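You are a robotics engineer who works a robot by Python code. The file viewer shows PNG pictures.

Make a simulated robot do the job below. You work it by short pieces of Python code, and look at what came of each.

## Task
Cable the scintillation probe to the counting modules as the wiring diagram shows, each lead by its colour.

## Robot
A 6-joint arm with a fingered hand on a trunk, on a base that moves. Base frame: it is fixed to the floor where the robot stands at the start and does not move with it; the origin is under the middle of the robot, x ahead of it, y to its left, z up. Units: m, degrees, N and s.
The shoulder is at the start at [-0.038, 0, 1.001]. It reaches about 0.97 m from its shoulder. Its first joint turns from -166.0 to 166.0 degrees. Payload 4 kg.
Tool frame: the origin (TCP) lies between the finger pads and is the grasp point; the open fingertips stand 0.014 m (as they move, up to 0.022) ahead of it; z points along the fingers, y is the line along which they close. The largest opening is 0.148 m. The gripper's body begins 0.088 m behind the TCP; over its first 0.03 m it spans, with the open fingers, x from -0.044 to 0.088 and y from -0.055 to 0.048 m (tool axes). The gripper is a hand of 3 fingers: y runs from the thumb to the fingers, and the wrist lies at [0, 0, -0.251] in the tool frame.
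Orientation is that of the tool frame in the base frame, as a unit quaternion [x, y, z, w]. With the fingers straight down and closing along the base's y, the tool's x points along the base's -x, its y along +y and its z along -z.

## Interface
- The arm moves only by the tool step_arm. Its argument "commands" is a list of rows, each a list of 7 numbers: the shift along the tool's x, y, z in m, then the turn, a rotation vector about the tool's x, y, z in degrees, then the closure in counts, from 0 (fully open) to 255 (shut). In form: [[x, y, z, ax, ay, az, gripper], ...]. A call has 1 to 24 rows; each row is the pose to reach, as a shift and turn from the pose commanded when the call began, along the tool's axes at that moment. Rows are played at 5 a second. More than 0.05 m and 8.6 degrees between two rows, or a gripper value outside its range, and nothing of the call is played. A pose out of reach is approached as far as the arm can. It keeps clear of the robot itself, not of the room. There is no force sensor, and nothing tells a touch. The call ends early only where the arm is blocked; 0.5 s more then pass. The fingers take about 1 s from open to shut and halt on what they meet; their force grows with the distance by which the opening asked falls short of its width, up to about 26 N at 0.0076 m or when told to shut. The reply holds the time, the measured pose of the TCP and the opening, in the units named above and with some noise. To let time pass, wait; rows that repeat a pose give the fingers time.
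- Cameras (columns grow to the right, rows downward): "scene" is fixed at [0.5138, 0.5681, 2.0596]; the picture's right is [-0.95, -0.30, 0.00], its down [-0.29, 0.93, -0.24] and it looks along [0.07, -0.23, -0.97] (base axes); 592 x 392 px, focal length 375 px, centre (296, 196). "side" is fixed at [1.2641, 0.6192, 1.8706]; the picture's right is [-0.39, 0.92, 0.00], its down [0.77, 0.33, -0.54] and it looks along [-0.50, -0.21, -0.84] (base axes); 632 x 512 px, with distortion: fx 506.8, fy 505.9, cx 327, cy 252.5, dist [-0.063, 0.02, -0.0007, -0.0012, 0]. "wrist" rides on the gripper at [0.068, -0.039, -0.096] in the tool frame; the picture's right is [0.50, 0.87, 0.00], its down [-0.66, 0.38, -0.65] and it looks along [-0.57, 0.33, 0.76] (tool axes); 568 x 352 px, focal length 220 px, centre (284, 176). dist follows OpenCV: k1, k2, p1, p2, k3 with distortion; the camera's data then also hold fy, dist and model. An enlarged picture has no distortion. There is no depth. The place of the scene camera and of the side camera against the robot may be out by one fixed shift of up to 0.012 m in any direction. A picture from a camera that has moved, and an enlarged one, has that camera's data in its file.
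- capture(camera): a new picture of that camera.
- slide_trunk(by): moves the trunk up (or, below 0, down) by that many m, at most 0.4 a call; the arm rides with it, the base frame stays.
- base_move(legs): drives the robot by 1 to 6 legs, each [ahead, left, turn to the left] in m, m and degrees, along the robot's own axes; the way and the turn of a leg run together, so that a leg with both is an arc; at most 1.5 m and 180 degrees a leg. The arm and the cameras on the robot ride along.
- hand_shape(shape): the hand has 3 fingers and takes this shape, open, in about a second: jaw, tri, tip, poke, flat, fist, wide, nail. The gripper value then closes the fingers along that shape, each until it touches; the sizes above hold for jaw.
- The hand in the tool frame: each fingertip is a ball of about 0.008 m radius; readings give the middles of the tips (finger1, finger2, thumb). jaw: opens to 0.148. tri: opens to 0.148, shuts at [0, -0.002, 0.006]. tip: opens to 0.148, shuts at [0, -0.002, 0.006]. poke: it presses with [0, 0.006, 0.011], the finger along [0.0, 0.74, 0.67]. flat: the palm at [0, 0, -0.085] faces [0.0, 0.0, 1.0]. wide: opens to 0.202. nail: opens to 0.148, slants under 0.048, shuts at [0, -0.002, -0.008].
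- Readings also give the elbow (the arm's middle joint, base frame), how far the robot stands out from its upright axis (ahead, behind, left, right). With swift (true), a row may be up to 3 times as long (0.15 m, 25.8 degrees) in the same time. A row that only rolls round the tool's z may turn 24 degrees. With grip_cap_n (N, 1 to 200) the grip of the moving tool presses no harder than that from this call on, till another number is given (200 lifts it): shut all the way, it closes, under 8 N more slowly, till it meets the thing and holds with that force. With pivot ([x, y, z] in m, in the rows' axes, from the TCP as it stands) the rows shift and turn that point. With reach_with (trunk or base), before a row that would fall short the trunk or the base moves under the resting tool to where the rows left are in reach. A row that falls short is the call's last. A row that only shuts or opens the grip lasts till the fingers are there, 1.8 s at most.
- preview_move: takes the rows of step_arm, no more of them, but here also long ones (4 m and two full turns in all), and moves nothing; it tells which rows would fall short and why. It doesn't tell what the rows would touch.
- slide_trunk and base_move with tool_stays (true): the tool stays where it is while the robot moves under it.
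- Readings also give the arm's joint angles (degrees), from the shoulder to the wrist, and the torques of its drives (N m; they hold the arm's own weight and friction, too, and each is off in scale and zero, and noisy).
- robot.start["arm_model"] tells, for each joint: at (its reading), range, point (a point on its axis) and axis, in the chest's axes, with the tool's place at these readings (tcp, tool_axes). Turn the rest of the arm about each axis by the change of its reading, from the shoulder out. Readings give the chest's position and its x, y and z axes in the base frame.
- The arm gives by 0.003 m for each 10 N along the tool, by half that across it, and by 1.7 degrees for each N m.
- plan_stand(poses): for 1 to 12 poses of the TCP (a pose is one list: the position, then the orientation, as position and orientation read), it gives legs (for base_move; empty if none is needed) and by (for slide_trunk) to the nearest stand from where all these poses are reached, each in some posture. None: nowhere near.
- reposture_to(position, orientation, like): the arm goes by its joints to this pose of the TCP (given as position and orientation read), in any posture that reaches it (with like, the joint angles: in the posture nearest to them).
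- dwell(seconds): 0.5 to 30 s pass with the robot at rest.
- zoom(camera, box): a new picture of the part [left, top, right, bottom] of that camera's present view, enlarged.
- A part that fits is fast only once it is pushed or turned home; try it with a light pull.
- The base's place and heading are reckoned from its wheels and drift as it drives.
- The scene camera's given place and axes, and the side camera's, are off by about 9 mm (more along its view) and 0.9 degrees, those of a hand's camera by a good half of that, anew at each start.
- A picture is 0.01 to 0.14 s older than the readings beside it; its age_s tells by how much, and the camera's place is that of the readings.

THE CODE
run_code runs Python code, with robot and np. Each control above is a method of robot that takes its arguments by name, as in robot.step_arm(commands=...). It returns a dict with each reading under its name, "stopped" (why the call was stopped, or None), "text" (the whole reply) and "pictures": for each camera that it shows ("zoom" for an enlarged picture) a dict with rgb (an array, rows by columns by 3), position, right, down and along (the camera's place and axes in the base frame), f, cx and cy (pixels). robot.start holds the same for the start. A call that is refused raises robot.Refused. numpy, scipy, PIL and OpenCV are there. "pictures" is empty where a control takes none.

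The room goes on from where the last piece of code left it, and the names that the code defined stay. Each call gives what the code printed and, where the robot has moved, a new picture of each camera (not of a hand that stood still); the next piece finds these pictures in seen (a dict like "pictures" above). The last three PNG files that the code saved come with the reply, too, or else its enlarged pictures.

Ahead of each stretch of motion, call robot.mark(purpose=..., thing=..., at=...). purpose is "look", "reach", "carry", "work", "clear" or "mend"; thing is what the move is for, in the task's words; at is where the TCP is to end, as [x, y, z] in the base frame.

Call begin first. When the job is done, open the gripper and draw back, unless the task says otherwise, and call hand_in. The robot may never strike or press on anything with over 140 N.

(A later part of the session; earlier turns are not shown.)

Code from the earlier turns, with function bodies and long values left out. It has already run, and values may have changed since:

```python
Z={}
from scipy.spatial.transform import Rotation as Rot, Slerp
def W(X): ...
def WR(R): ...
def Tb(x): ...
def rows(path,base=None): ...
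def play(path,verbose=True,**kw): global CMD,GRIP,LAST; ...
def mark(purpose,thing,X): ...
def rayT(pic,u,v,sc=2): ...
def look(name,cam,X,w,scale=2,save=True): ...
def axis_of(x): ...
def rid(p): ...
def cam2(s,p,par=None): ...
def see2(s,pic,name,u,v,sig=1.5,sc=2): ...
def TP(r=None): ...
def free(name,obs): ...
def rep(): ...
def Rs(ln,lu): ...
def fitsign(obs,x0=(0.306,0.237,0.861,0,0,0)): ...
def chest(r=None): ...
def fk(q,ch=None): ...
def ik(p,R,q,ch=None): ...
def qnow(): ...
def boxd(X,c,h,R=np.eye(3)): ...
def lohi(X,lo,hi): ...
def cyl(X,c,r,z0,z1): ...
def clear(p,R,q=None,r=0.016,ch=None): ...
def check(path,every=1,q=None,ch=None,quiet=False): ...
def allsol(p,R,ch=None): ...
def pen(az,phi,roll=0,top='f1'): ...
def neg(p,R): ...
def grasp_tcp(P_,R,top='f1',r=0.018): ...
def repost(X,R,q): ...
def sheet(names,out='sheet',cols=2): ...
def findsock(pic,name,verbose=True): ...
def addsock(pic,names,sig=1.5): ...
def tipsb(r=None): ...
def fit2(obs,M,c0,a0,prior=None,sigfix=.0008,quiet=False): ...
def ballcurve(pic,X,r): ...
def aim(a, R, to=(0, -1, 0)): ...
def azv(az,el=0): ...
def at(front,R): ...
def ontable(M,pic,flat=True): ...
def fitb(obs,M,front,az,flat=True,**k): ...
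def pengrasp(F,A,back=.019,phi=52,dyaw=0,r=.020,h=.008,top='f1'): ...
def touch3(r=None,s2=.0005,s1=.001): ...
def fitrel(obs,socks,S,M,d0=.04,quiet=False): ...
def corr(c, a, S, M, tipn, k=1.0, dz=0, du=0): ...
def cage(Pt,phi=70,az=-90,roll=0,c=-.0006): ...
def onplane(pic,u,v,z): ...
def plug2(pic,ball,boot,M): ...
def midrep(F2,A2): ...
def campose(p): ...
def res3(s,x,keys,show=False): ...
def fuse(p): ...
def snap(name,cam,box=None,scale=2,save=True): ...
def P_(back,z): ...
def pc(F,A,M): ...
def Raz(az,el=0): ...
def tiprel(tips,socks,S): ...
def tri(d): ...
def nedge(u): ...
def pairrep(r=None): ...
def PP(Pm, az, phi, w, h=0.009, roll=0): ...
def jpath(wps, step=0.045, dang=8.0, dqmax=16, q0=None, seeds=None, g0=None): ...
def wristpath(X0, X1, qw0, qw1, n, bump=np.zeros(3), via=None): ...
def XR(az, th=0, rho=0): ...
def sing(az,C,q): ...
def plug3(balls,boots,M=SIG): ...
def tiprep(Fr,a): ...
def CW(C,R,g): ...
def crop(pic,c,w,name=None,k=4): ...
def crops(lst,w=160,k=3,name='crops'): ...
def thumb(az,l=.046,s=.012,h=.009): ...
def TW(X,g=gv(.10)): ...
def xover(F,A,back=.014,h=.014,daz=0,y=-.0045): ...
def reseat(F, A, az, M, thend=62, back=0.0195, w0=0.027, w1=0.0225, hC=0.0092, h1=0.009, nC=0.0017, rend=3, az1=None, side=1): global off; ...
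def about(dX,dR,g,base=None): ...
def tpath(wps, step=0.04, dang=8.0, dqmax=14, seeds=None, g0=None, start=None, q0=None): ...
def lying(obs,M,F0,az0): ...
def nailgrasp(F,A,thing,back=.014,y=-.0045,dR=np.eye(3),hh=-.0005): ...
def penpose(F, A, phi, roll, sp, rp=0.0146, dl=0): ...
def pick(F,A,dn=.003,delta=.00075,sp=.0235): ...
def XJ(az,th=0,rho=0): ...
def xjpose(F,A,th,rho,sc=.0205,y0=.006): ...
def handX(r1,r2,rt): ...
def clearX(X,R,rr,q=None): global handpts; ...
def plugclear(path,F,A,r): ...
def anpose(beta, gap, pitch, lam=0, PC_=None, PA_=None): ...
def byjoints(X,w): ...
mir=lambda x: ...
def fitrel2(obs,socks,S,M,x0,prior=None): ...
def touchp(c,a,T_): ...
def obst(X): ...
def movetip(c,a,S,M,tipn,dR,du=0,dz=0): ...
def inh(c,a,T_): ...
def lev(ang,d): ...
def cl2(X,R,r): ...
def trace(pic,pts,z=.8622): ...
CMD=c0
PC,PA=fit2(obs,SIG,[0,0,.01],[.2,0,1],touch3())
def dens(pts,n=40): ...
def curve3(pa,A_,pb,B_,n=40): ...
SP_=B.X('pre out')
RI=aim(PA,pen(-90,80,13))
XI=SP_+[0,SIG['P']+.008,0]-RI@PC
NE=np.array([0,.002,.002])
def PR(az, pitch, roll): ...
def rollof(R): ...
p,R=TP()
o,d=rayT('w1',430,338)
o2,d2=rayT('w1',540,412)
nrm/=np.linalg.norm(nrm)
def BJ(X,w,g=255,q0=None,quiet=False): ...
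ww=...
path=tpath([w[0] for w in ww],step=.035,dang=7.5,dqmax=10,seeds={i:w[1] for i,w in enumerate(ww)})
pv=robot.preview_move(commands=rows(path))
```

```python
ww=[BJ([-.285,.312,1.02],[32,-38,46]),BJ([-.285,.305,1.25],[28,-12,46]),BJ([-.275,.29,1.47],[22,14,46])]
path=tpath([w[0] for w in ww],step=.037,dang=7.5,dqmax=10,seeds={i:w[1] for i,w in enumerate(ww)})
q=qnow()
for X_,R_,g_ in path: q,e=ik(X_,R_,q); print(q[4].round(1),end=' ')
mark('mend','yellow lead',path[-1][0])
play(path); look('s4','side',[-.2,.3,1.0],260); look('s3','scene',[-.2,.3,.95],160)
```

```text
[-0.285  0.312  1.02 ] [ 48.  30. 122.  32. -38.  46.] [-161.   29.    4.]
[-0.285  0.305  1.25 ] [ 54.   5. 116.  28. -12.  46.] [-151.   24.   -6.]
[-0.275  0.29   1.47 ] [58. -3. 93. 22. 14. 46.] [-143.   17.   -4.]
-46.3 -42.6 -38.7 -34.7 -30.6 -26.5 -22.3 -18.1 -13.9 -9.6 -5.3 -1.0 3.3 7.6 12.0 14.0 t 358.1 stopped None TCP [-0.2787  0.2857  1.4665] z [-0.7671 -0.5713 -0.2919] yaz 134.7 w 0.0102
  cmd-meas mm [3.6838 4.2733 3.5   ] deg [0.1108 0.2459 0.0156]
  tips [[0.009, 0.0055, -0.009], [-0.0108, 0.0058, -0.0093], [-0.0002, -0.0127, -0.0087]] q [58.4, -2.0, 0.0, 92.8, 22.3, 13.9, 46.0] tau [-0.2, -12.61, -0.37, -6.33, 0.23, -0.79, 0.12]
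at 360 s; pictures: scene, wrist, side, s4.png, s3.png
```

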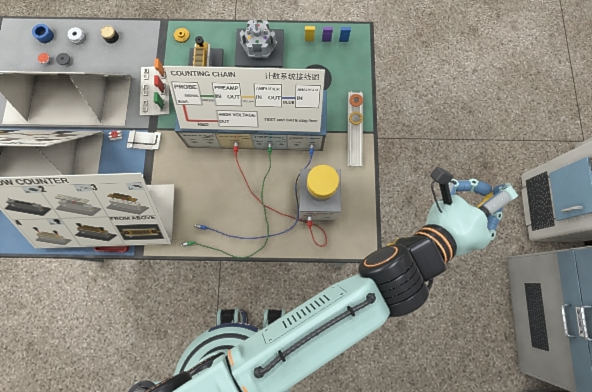

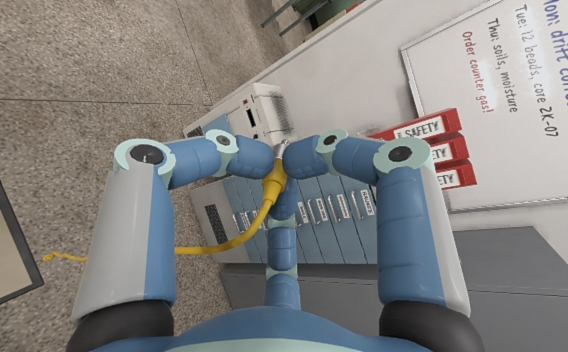

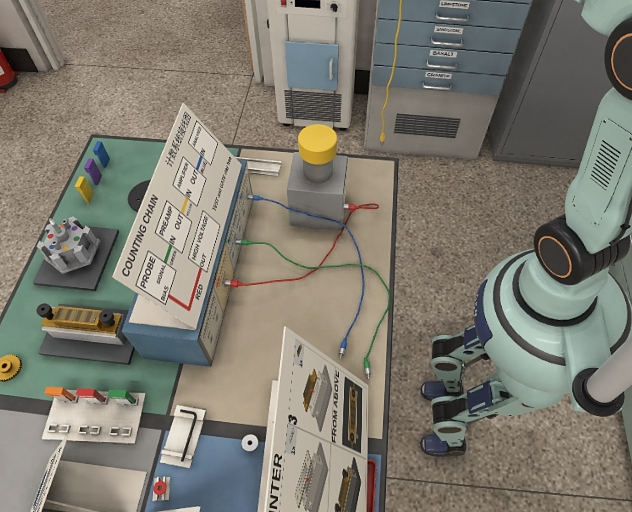

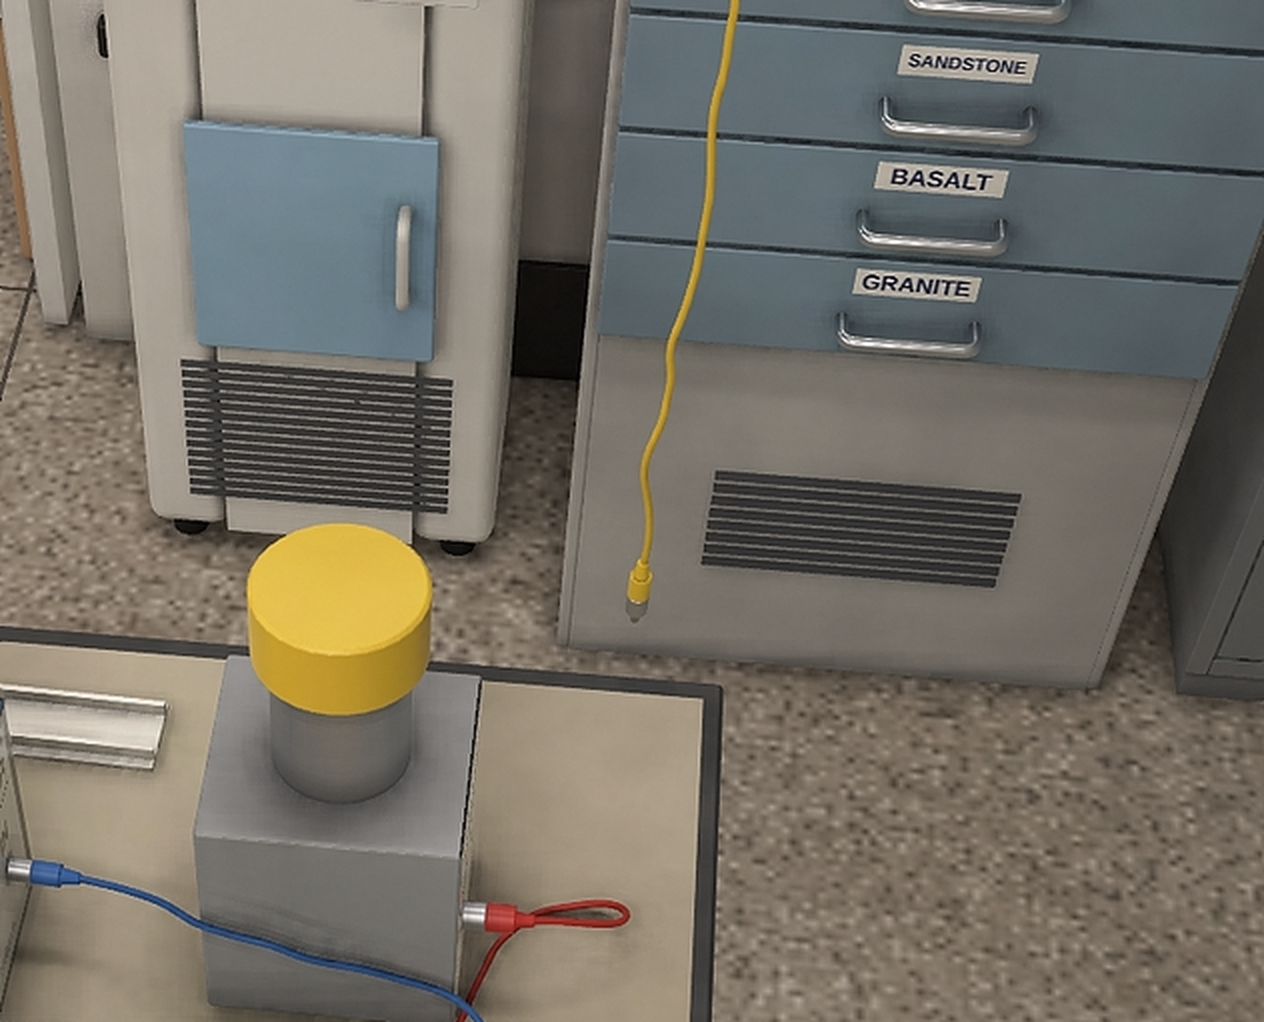

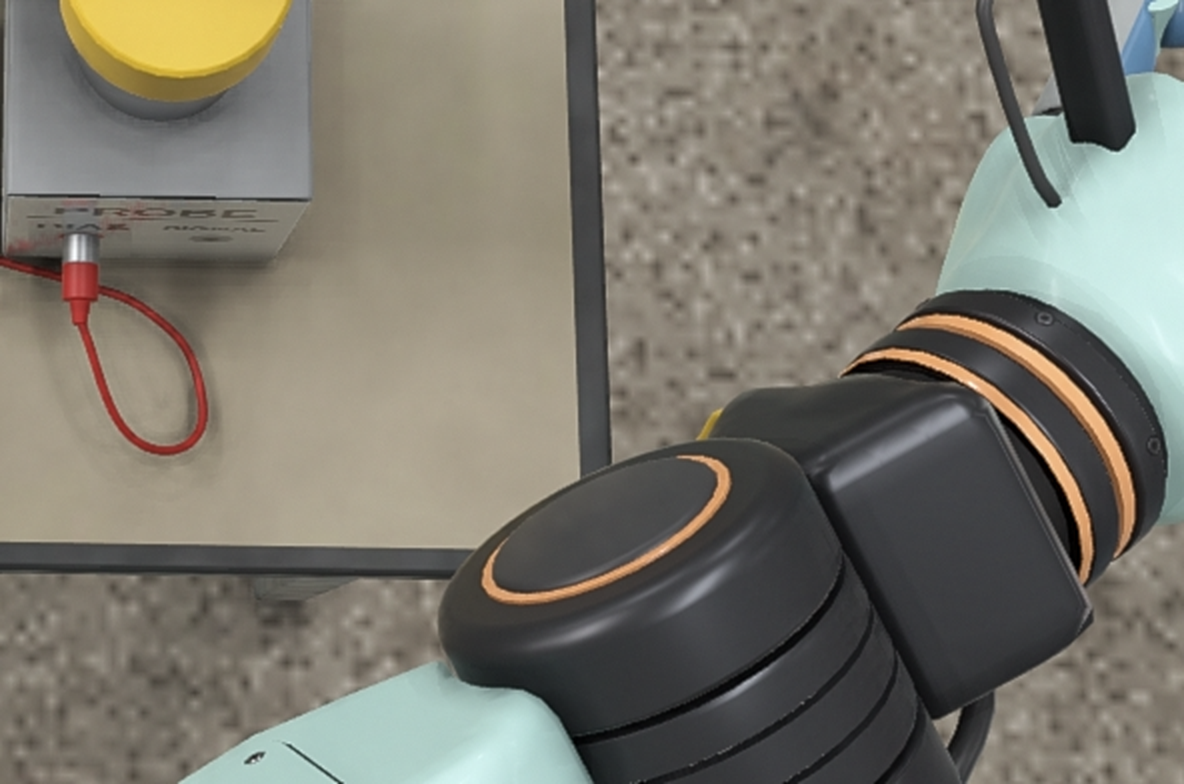

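```python
o,d=rayT('s4',635,622)
for u_ in (-.27,-.25,-.23): print(u_,(o+d*(u_-o[0])/d[0]).round(3))
snap('w1','wrist',[10,220,110,282]); look('s4','side',[-.24,.31,.92],80)
```

```text
-0.27 [-0.27   0.316  0.86 ]
-0.25 [-0.25   0.315  0.88 ]
-0.23 [-0.23   0.314  0.899]
at 364 s; pictures: w1.png, s4.png
```

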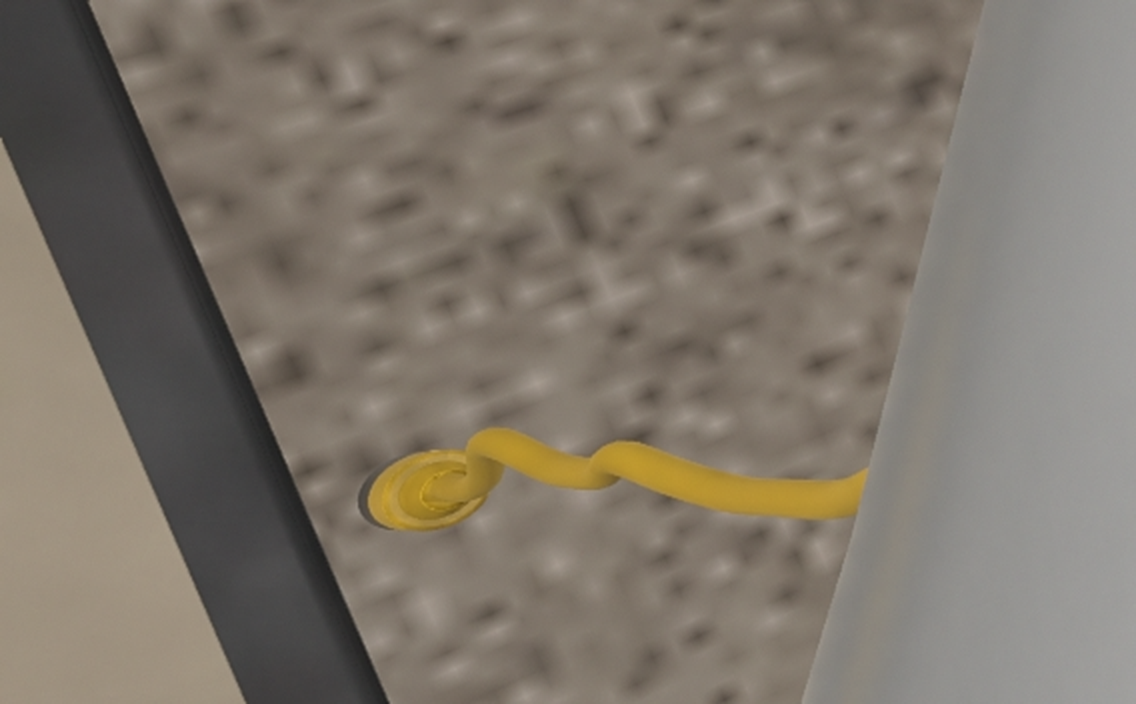

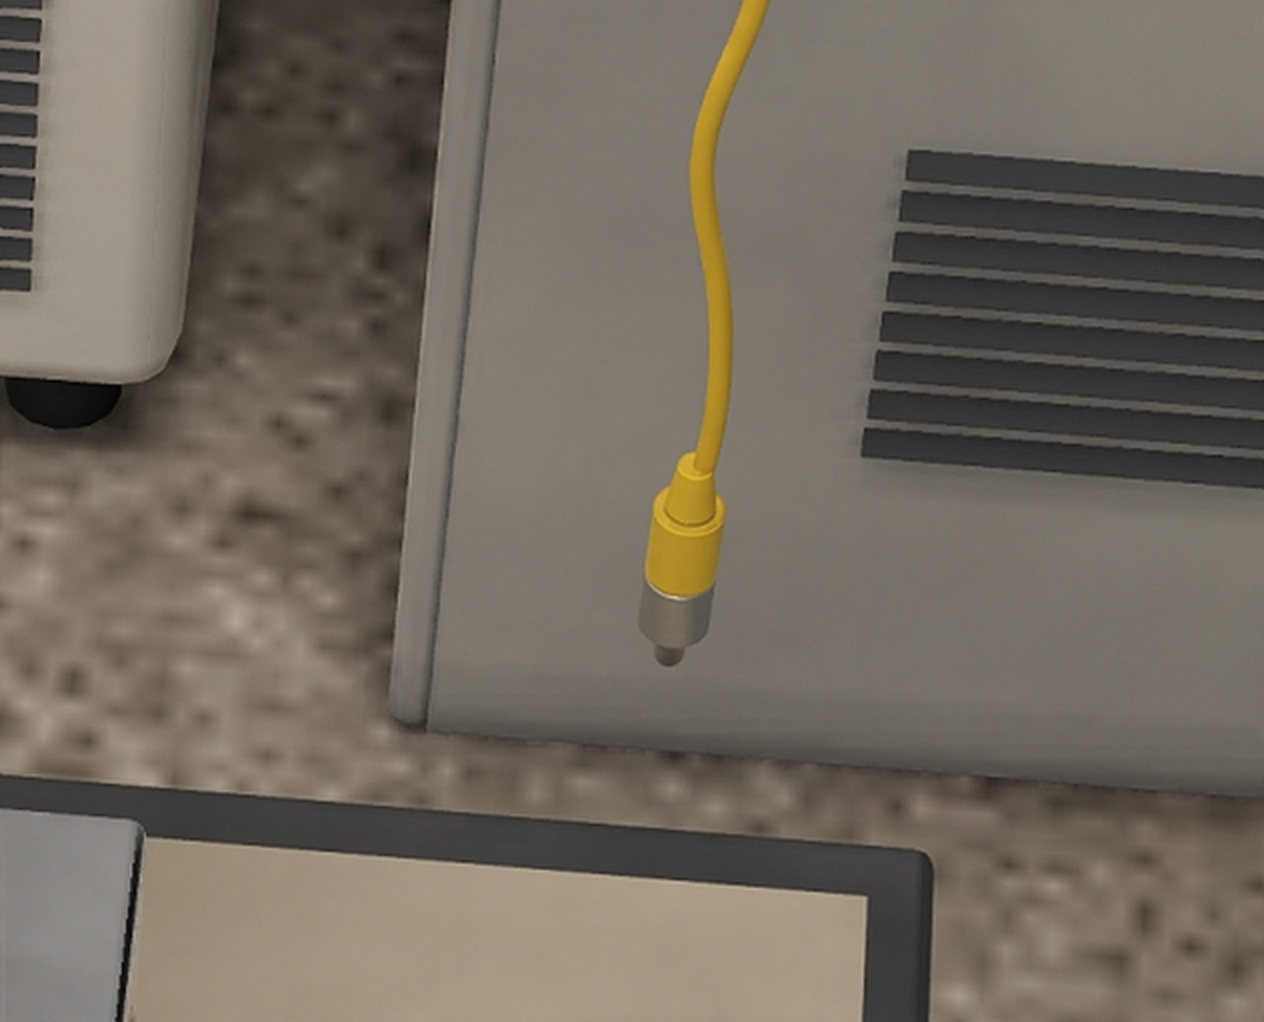

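```python
p,R=TP(); Xc=Tb(CMD[0]); oc=Xc-p
# shaped sideways move: one swing period at even speed
X1=Xc+[.078,-.008,-.004]; q0=qnow(); lead=[BJ(Xc+(X1-Xc)*t,q0[3:]+np.array([-2,3,0])*t,quiet=True) for t in np.arange(1,8)/7]
pathA=[w[0] for w in lead]
ww=[BJ([-.192,.279,1.425],[20,13,46]),BJ([-.135,.28,1.365],[19,12,46]),BJ([-.035,.27,1.265],[17,6,46]),BJ([.055,.235,1.165],[12,-4,47]),BJ([.108,.165,1.05],[4,-26,48]),BJ([.116,.115,.972],[-1,-52,49])]
wps=[w[0] for w in ww]+[(XI+[.009,.045,.019],PR(261,18,12),255),(XI+NE,RI,255)]
pathB=tpath(wps,step=.028,dang=7.5,dqmax=10,seeds={i:w[1] for i,w in enumerate(ww)},start=pathA[-1][:2],q0=lead[-1][1])
path=pathA+pathB
check(path,every=3)
q=qnow()
for X_,R_,g_ in path: q,e=ik(X_,R_,q); print(q[4].round(1),end=' ')
```

```text
[-0.192  0.279  1.425] [ 52. -11. 106.  20.  13.  46.] [-138.   21.   -2.]
[-0.135  0.28   1.365] [ 47. -16. 117.  19.  12.  46.] [-134.   26.   -2.]
[-0.035  0.27   1.265] [ 36. -20. 132.  17.   6.  46.] [-125.   33.   -0.]
[0.055 0.235 1.165] [ 22. -12. 140.  12.  -4.  47.] [-114.   39.    4.]
[0.108 0.165 1.05 ] [ 13.  10. 139.   4. -26.  48.] [-105.   39.   11.]
[0.116 0.115 0.972] [ 12.  31. 134.  -1. -52.  49.] [-101.   29.   13.]
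0 [-0.264  0.289  1.469] [58. -4. 95. 22. 14. 46.] dq 2 
3 [-0.23   0.285  1.468] [56. -8. 98. 21. 16. 46.] dq 1 
6 [-0.197  0.282  1.466] [ 54. -11. 101.  20.  17.  46.] dq 1 
9 [-0.177  0.279  1.402] [ 51. -12. 110.  20.  13.  46.] dq 3 
12 [-0.115  0.279  1.345] [ 45. -17. 120.  19.  11.  46.] dq 3 
15 [-0.056  0.273  1.287] [ 39. -19. 129.  18.   8.  46.] dq 3 
18 [0.002 0.261 1.228] [ 31. -19. 136.  16.   3.  46.] dq 3 
21 [0.054 0.236 1.167] [ 22. -13. 140.  12.  -4.  47.] dq 3 
24 [0.09  0.199 1.102] [ 16.  -1. 140.   8. -14.  48.] dq 4 
27 [0.11  0.155 1.034] [ 13.  14. 138.   3. -30.  48.] dq 6 
30 [0.116 0.109 0.965] [ 12.  34. 133.  -1. -55.  49.] dq 9 
33 [0.101 0.041 0.921] [ 13.  52. 119.  -3. -73.  48.] dq 6 
34 [0.098 0.029 0.918] [ 13.  54. 116.  -3. -73.  48.] dq 3 
rows 35 max dq 10 {'table': (15, 'f270', 34), 'bin': (21, 'f30', 34), 'diag': (45, 'f30', 34), 'probe': (11, 'f150', 32), 'sign': (208, 'cam', 29), 'green': (5, 'f270', 34), 'gcord': (-9, 'f270', 32), 'blue': (45, 'f150', 34), 'bcord': (5, 'f150', 31)}
14.3 14.8 15.2 15.6 16.0 16.5 16.9 15.2 13.0 12.5 12.3 12.0 11.3 10.3 9.0 7.6 6.1 4.6 2.9 1.0 -1.1 -3.7 -6.8 -10.4 -14.4 -19.0 -24.1 -30.3 -37.9 -46.3 -55.0 -64.6 -70.4 -73.0 -73.4
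at 364 s; pictures: none, as the robot has not moved
```

```python
pv=robot.preview_move(commands=rows(path[:22])); print(pv['text'][:200])
if 'every row' in pv['text']:
    mark('mend','yellow lead',path[21][0]); play(path[:22]); look('s4','side',[-.05,.3,.92],220)
```

```text
would fall short: row 11, 12, 13, 14, 15, 16, 17, 18, 19, 20, 21, 22 (row 11: the arm would meet the robot's body; short by 0.017 m and 1.0 degrees; another posture of the arm reaches the last pose; w
at 367 s; pictures: scene, wrist, side
```

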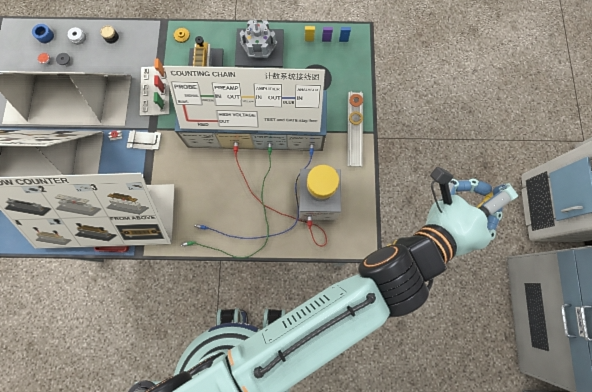

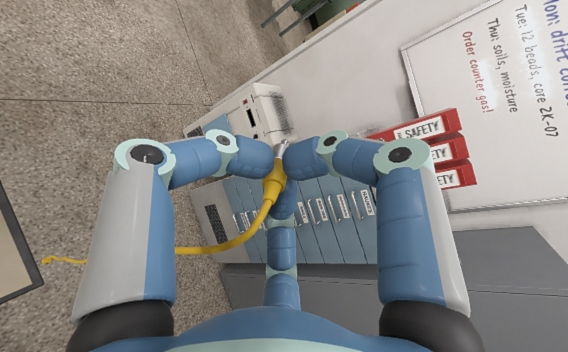

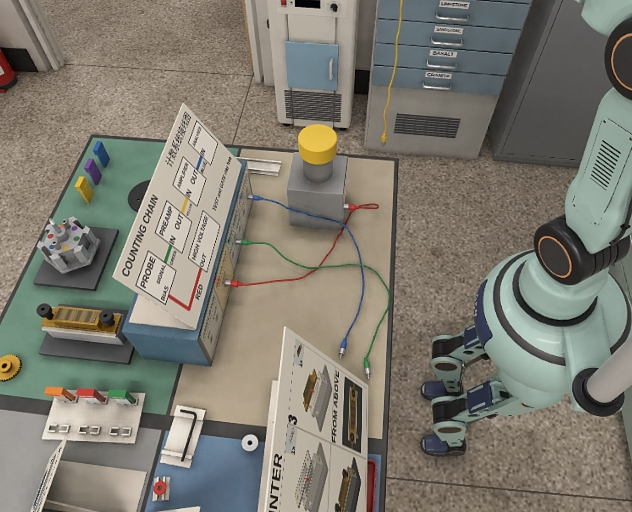

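```python
lead=[BJ(Xc+(X1+[0,.004,0]-Xc)*t,q0[3:]+np.array([-8,13,6])*t,quiet=True) for t in np.arange(1,8)/7]
pathA=[w[0] for w in lead]; print(lead[-1][1].round(0),rollof(lead[-1][0][1]))
ww=[BJ([-.188,.285,1.425],[12,29,53]),BJ([-.13,.285,1.365],[8,33,54]),BJ([-.03,.272,1.265],[5,30,54]),BJ([.055,.235,1.165],[3,12,53]),BJ([.108,.165,1.05],[1,-22,50]),BJ([.116,.115,.972],[-1,-52,49])]
wps=[w[0] for w in ww]+[(XI+[.009,.045,.019],PR(261,18,12),255),(XI+NE,RI,255)]
pathB=tpath(wps,step=.028,dang=7.5,dqmax=11,seeds={i:w[1] for i,w in enumerate(ww)},start=pathA[-1][:2],q0=lead[-1][1])
path=pathA+pathB
check(path,every=3)
q=qnow()
for X_,R_,g_ in path: q,e=ik(X_,R_,q); print(q[4].round(1),end=' ')
pv=robot.preview_move(commands=rows(path[:24])); print(pv['text'][:200])
```

```text
[ 54. -10.  95.  14.  27.  52.] (np.float64(-138.1840431458549), np.float64(25.283189627848095), np.float64(-2.72601986300387))
[-0.188  0.285  1.425] [53. -9. 98. 12. 29. 53.] [-138.   31.   -2.]
[-0.13   0.285  1.365] [ 48. -13. 105.   8.  33.  54.] [-134.   40.    1.]
[-0.03   0.272  1.265] [ 36. -16. 120.   5.  30.  54.] [-125.   49.    4.]
[0.055 0.235 1.165] [ 23. -11. 132.   3.  12.  53.] [-113.   49.    7.]
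[0.108 0.165 1.05 ] [ 14.  10. 137.   1. -22.  50.] [-104.   41.   11.]
[0.116 0.115 0.972] [ 12.  31. 134.  -1. -52.  49.] [-101.   29.   13.]
0 [-0.264  0.289  1.469] [58. -4. 94. 21. 16. 47.] dq 2 
3 [-0.23   0.288  1.468] [56. -7. 95. 18. 21. 49.] dq 2 
6 [-0.197  0.286  1.466] [ 54. -10.  95.  14.  27.  52.] dq 2 
9 [-0.172  0.285  1.403] [ 52. -10. 100.  10.  31.  53.] dq 2 
12 [-0.111  0.284  1.346] [ 46. -14. 108.   7.  33.  54.] dq 3 
15 [-0.052  0.276  1.288] [ 39. -16. 117.   6.  31.  54.] dq 3 
18 [0.004 0.262 1.228] [ 31. -15. 125.   4.  26.  54.] dq 3 
21 [0.054 0.236 1.167] [ 23. -11. 132.   3.  12.  53.] dq 5 
24 [0.09  0.199 1.102] [ 17.  -1. 137.   2.  -5.  51.] dq 6 
27 [0.11  0.155 1.034] [ 13.  14. 137.   1. -28.  50.] dq 8 
30 [0.116 0.109 0.965] [ 12.  34. 133.  -1. -55.  49.] dq 9 
33 [0.101 0.041 0.921] [ 13.  52. 119.  -3. -73.  48.] dq 6 
34 [0.098 0.029 0.918] [ 13.  54. 116.  -3. -73.  48.] dq 3 
rows 35 max dq 10 {'table': (15, 'f270', 34), 'bin': (21, 'f30', 34), 'diag': (45, 'f30', 34), 'probe': (11, 'f150', 32), 'sign': (209, 'cam', 29), 'green': (5, 'f270', 34), 'gcord': (-10, 'f270', 32), 'blue': (45, 'f150', 34), 'bcord': (5, 'f150', 31)}
15.8 17.6 19.5 21.3 23.2 25.0 26.9 27.6 29.0 30.7 32.3 33.0 32.9 32.5 31.9 31.1 30.2 28.6 25.7 21.8 17.3 12.4 7.1 1.3 -5.2 -12.1 -19.6 -27.7 -36.6 -45.9 -55.2 -64.7 -70.4 -73.0 -73.4 every row is in reach
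fingertips at the last pose, as now bent (base frame): [[0.633, 0.371, 1.135], [0.62, 0.383, 1.125], [0.642, 0.384, 1.123]]
at 367 s; pictures: scene, wrist, side
```

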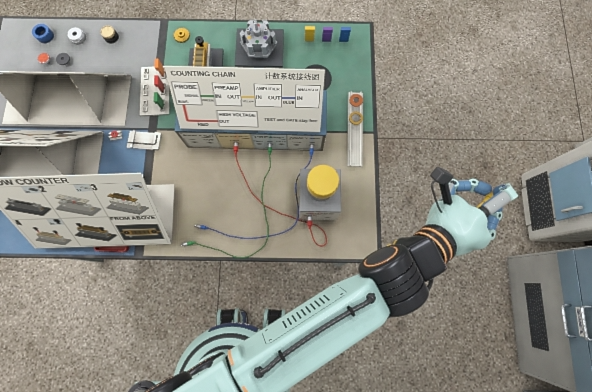

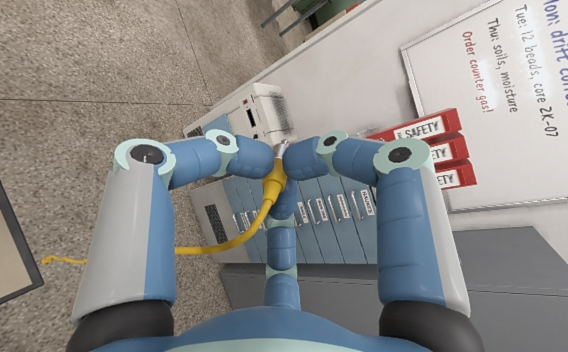

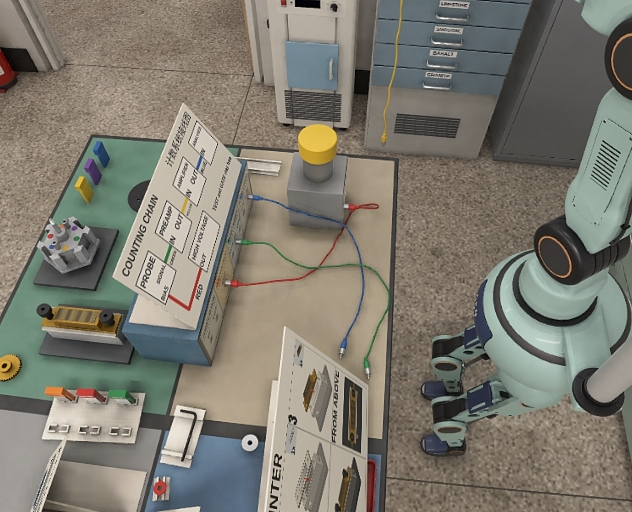

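```python
mark('mend','yellow lead',path[20][0]); play(path[:21]); look('s4','side',[-.05,.3,.92],220)
```

```text
t 372.1 stopped None TCP [0.0373 0.2435 1.1864] z [-0.2771 -0.5902 -0.7582] yaz -176.8 w 0.0102
  cmd-meas mm [1.734  1.9658 1.6691] deg [ 0.0555  0.3407 -0.1274]
  tips [[0.009, 0.0055, -0.009], [-0.0108, 0.0058, -0.0093], [-0.0002, -0.0127, -0.0087]] q [26.0, -12.5, 0.0, 129.6, 6.0, 17.1, 50.5] tau [-0.14, -8.32, -0.32, -6.15, 0.18, -0.5, 0.11]
at 372 s; pictures: scene, wrist, side, s4.png
```

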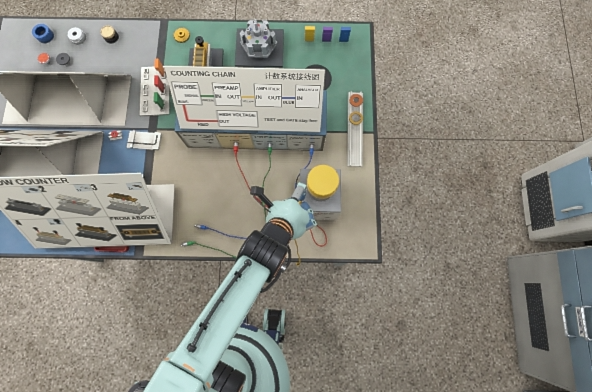

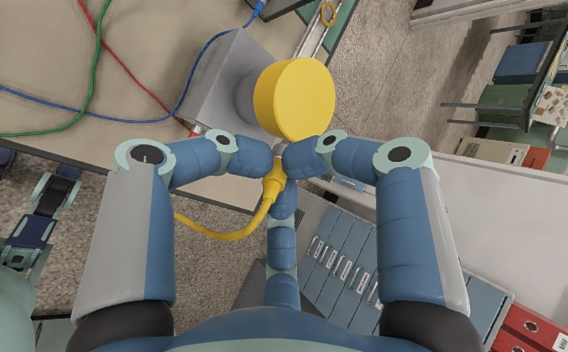

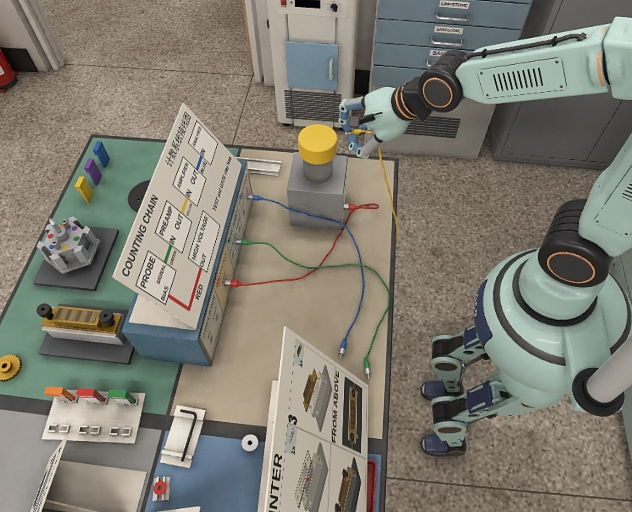

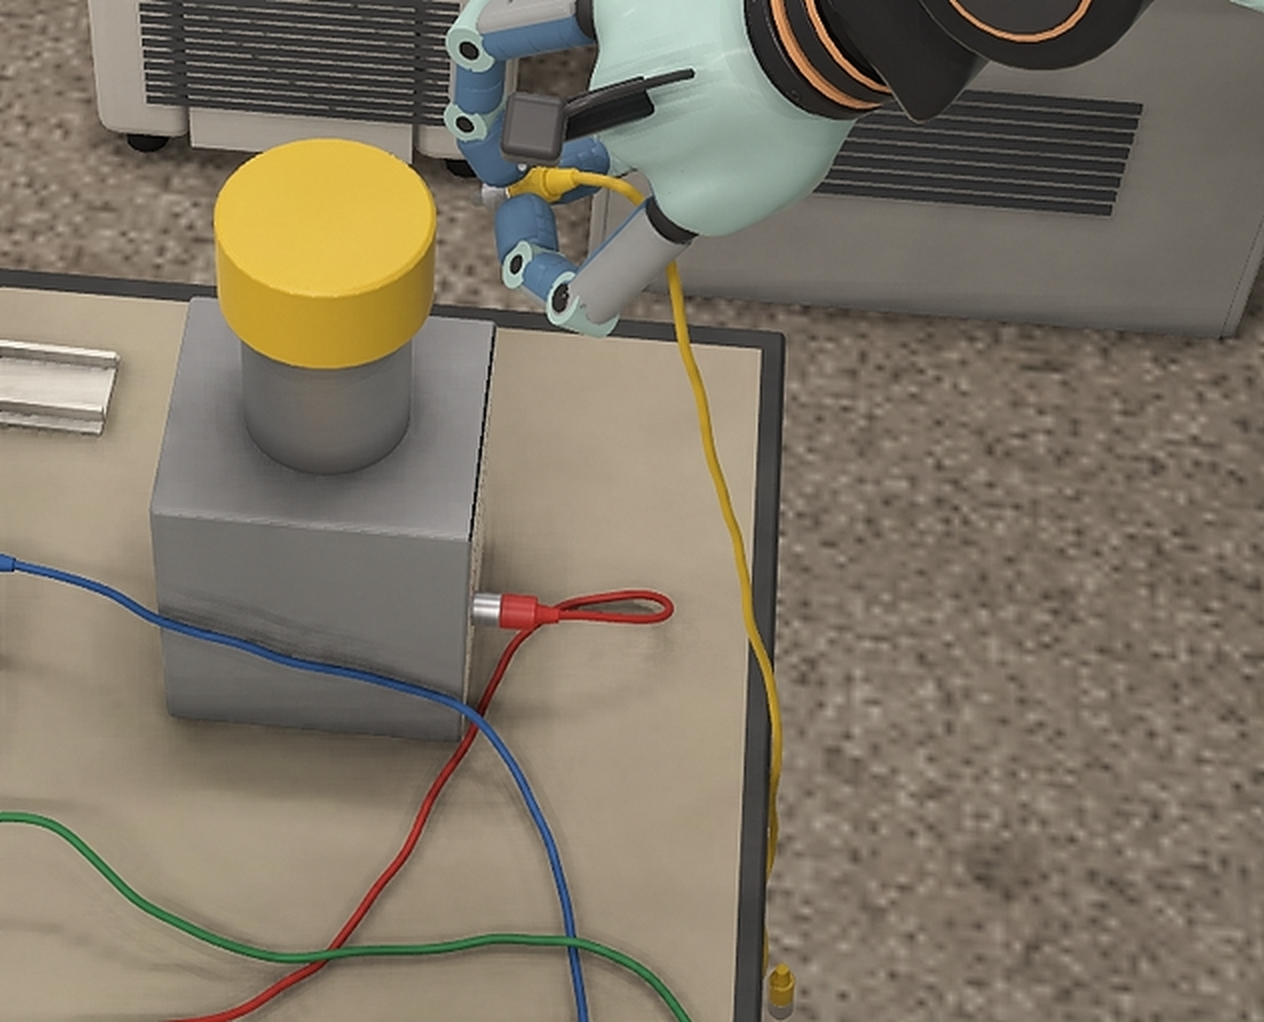

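```python
look('s4','side',[.04,.375,.7],120); look('s3','scene',[.04,.375,.75],100)
def wp7(X,R): return list(map(float,W(np.array(X))))+list(map(float,Rot.from_matrix(WR(R)).as_quat()))
for u_ in (.04,.08,.11):
  for az in (-90,-70,-120):
    for phi in (20,30):
        X_=[u_,.376,.63]; R_=pen(az,phi)
        q_,e=ik(np.array(X_),R_,np.array([25,75,110,0,-50,60.]))
        r=robot.plan_stand(poses=[wp7(X_,R_)])
        print(u_,az,phi,q_.round(0),round(e,4),r.get('legs'),r.get('by'))
```

```text
0.04 -90 20 [ 39.  73. 125. -24. -41.  43.] 0.0 [] 0.0
0.04 -90 30 [ 44.  77. 126. -29. -55.  41.] 0.0 [] 0.0
0.04 -70 20 [ 43.  72. 122. -39. -35.  35.] 0.0 [] 0.0
0.04 -70 30 [ 49.  76. 121. -48. -45.  34.] 0.0 [] 0.0
0.04 -120 20 [ 31.  73. 127.  -4. -45.  64.] 0.0 [] 0.0
0.04 -120 30 [ 31.  79. 129.  -3. -63.  63.] 0.0 [] 0.0
0.08 -90 20 [ 33.  74. 128. -19. -46.  44.] 0.0 [] 0.0
0.08 -90 30 [ 37.  79. 129. -23. -60.  41.] 0.0 [] 0.0
0.08 -70 20 [ 37.  73. 126. -32. -39.  33.] 0.0 [] 0.0
0.08 -70 30 [ 43.  77. 125. -41. -50.  31.] 0.0 [] 0.0
0.08 -120 20 [ 23.  74. 130.   1. -49.  68.] 0.0 [] 0.0
0.08 -120 30 [ 22.  80. 131.   3. -66.  68.] 0.0 [] 0.0
0.11 -90 20 [ 27.  74. 130. -15. -49.  46.] 0.0 [] 0.0
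0.11 -90 30 [ 31.  80. 131. -19. -64.  43.] 0.0 [] 0.0
0.11 -70 20 [ 32.  73. 128. -28. -43.  33.] 0.0 [] 0.0
0.11 -70 30 [ 38.  78. 128. -36. -54.  31.] 0.0 [] 0.0
0.11 -120 20 [ 17.  74. 131.   4. -50.  71.] 0.0 [] 0.0
0.11 -120 30 [ 15.  80. 132.   8. -67.  72.] 0.0 [] 0.0
at 382 s; pictures: scene, wrist, side, s4.png, s3.png
```

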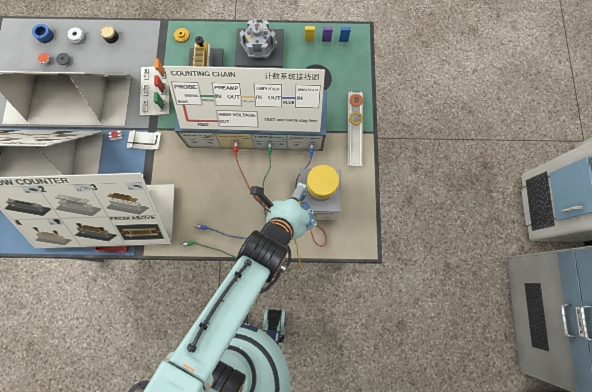

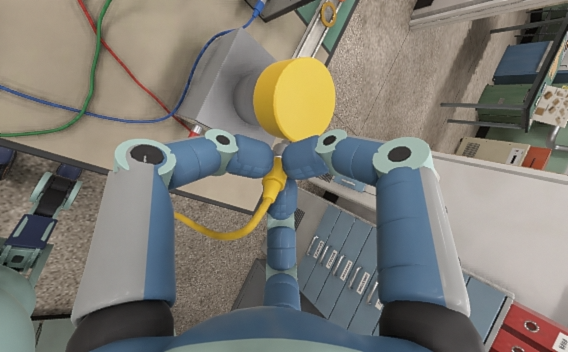

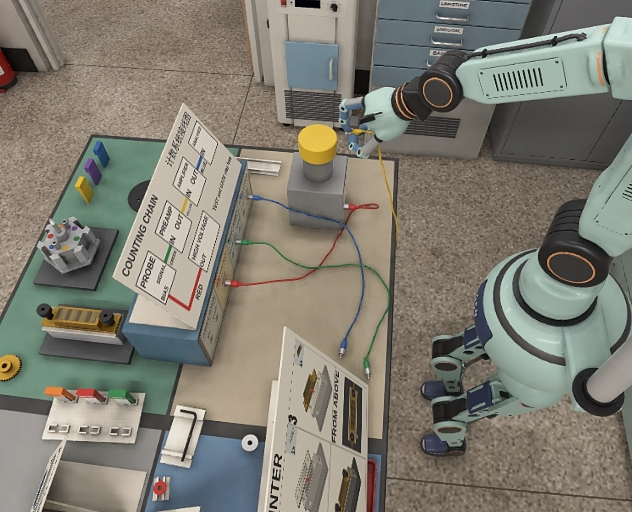

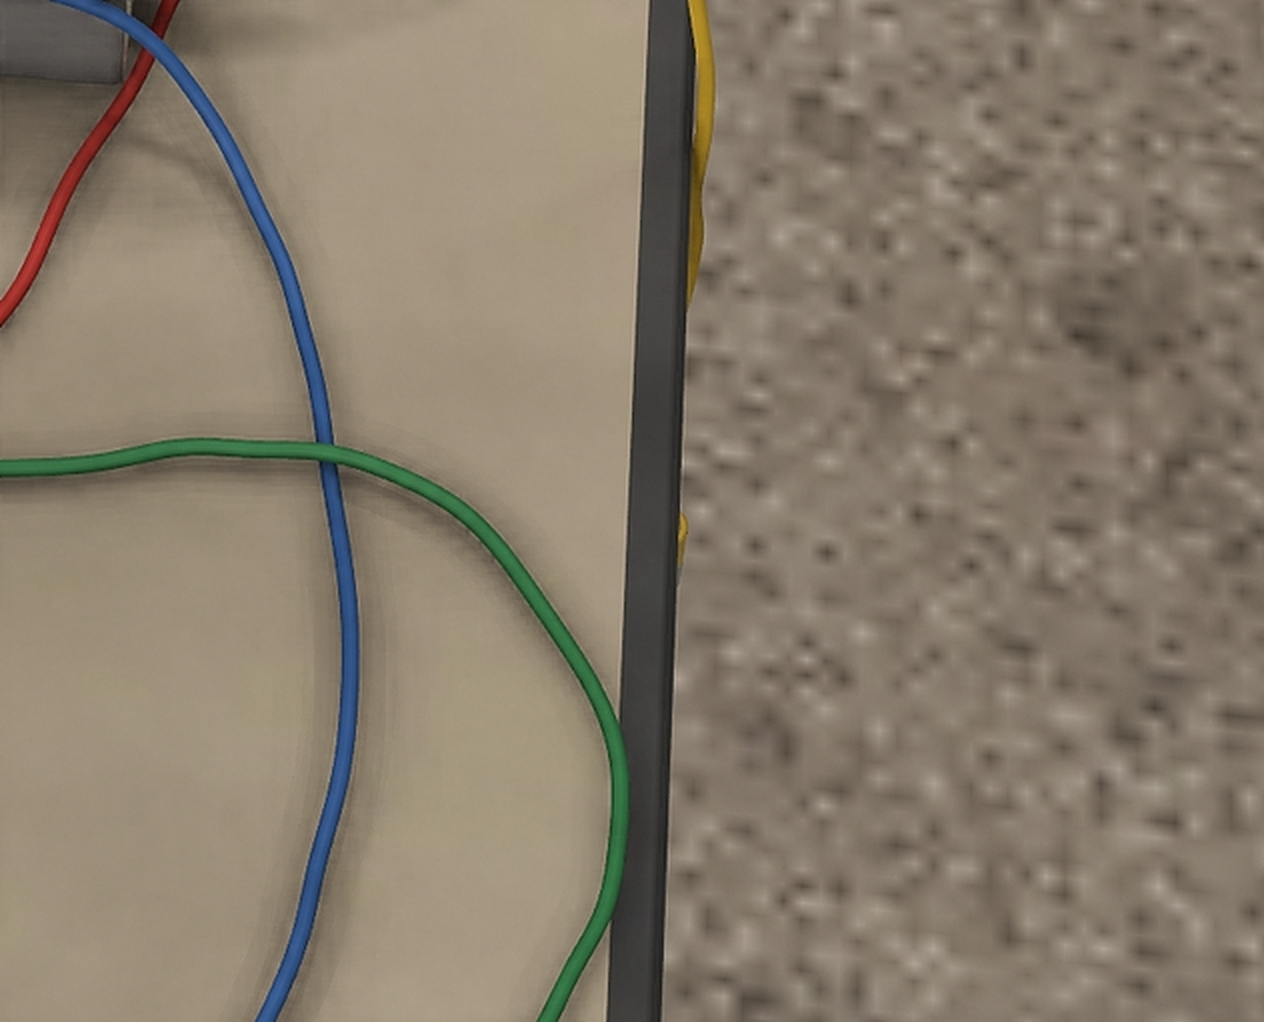

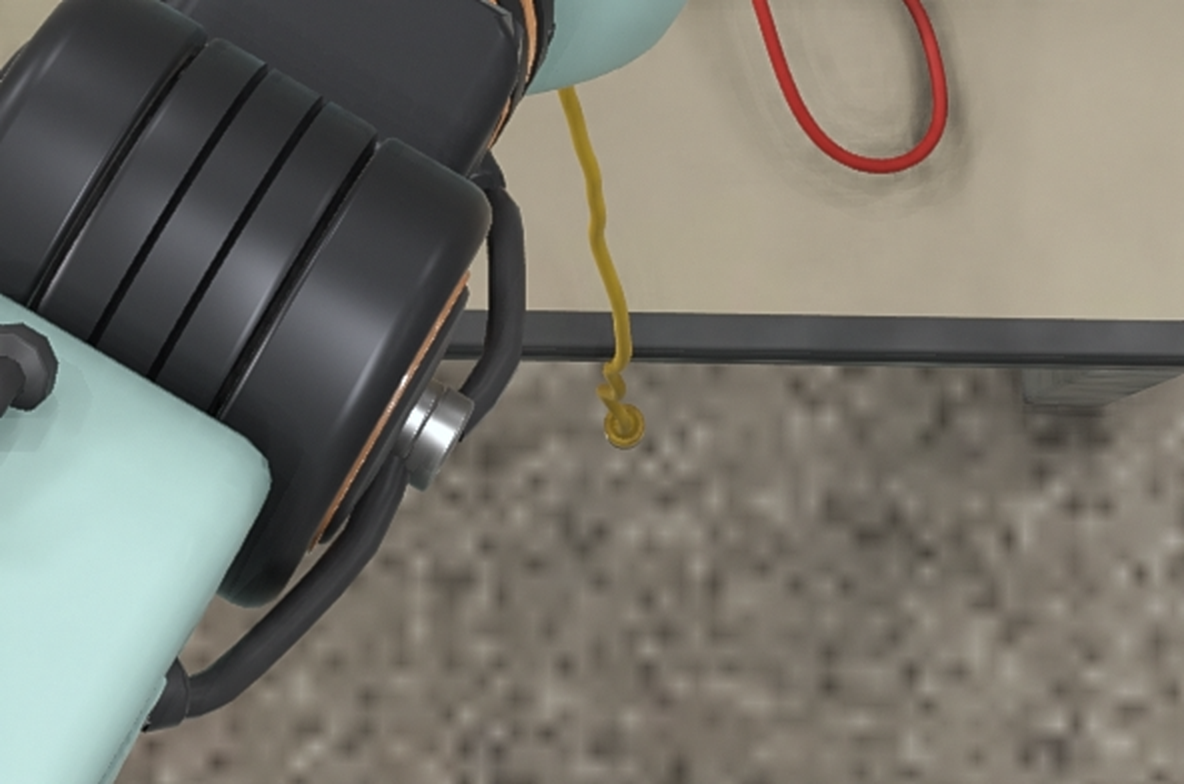

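```python
ww=[BJ([.06,.23,1.155],[3,9,53]),BJ([.108,.165,1.05],[1,-22,50]),BJ([.116,.115,.972],[-1,-52,49])]
wps=[w[0] for w in ww]+[(XI+[.009,.045,.019],PR(261,18,12),255),(XI+NE,RI,255)]
path=tpath(wps,step=.028,dang=7.5,dqmax=11,seeds={i:w[1] for i,w in enumerate(ww)})
check(path,every=20)
pv=robot.preview_move(commands=rows(path)); print(pv['text'][:200])
if 'every row' in pv['text']:
    mark('carry','yellow lead',path[-1][0]); play(path)
    snap('wb','wrist',[214,86,374,185]); look('sb','side',SP_+[0,.025,0],70); look('ca','scene',SP_+[0,.03,0],70)
```

```text
[0.06  0.23  1.155] [ 22. -10. 133.   3.   9.  53.] [-112.   48.    7.]
[0.108 0.165 1.05 ] [ 14.  10. 137.   1. -22.  50.] [-104.   41.   11.]
[0.116 0.115 0.972] [ 12.  31. 134.  -1. -52.  49.] [-101.   29.   13.]
0 [0.046 0.241 1.178] [ 24. -12. 131.   3.  15.  53.] dq 3 
14 [0.098 0.029 0.918] [ 13.  54. 116.  -3. -73.  48.] dq 3 
rows 15 max dq 9 {'table': (15, 'f270', 14), 'bin': (21, 'f30', 14), 'diag': (45, 'f30', 14), 'probe': (11, 'f150', 12), 'sign': (209, 'cam', 8), 'green': (5, 'f270', 14), 'gcord': (-9, 'f270', 12), 'blue': (45, 'f150', 14), 'bcord': (4, 'f150', 11)}
every row is in reach
fingertips at the last pose, as now bent (base frame): [[0.707, 0.211, 0.928], [0.692, 0.212, 0.914], [0.713, 0.217, 0.909]]
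t 383.7 stopped None TCP [0.0742 0.2112 1.1232] z [-0.2328 -0.6454 -0.7275] yaz -170.3 w 0.0105
  cmd-meas mm [  23.9335 -182.4386 -205.5613] deg [-32.3692  13.652   12.9118]
  tips [[0.009, 0.0055, -0.009], [-0.0108, 0.0058, -0.0093], [-0.0002, -0.0127, -0.0087]] q [19.4, -4.8, 0.0, 135.0, 16.3, 1.2, 38.1] tau [-0.98, -10.96, -0.34, -5.44, 0.3, -0.46, 0.07]
at 386 s; pictures: scene, wrist, side, wb.png, sb.png, ca.png
```

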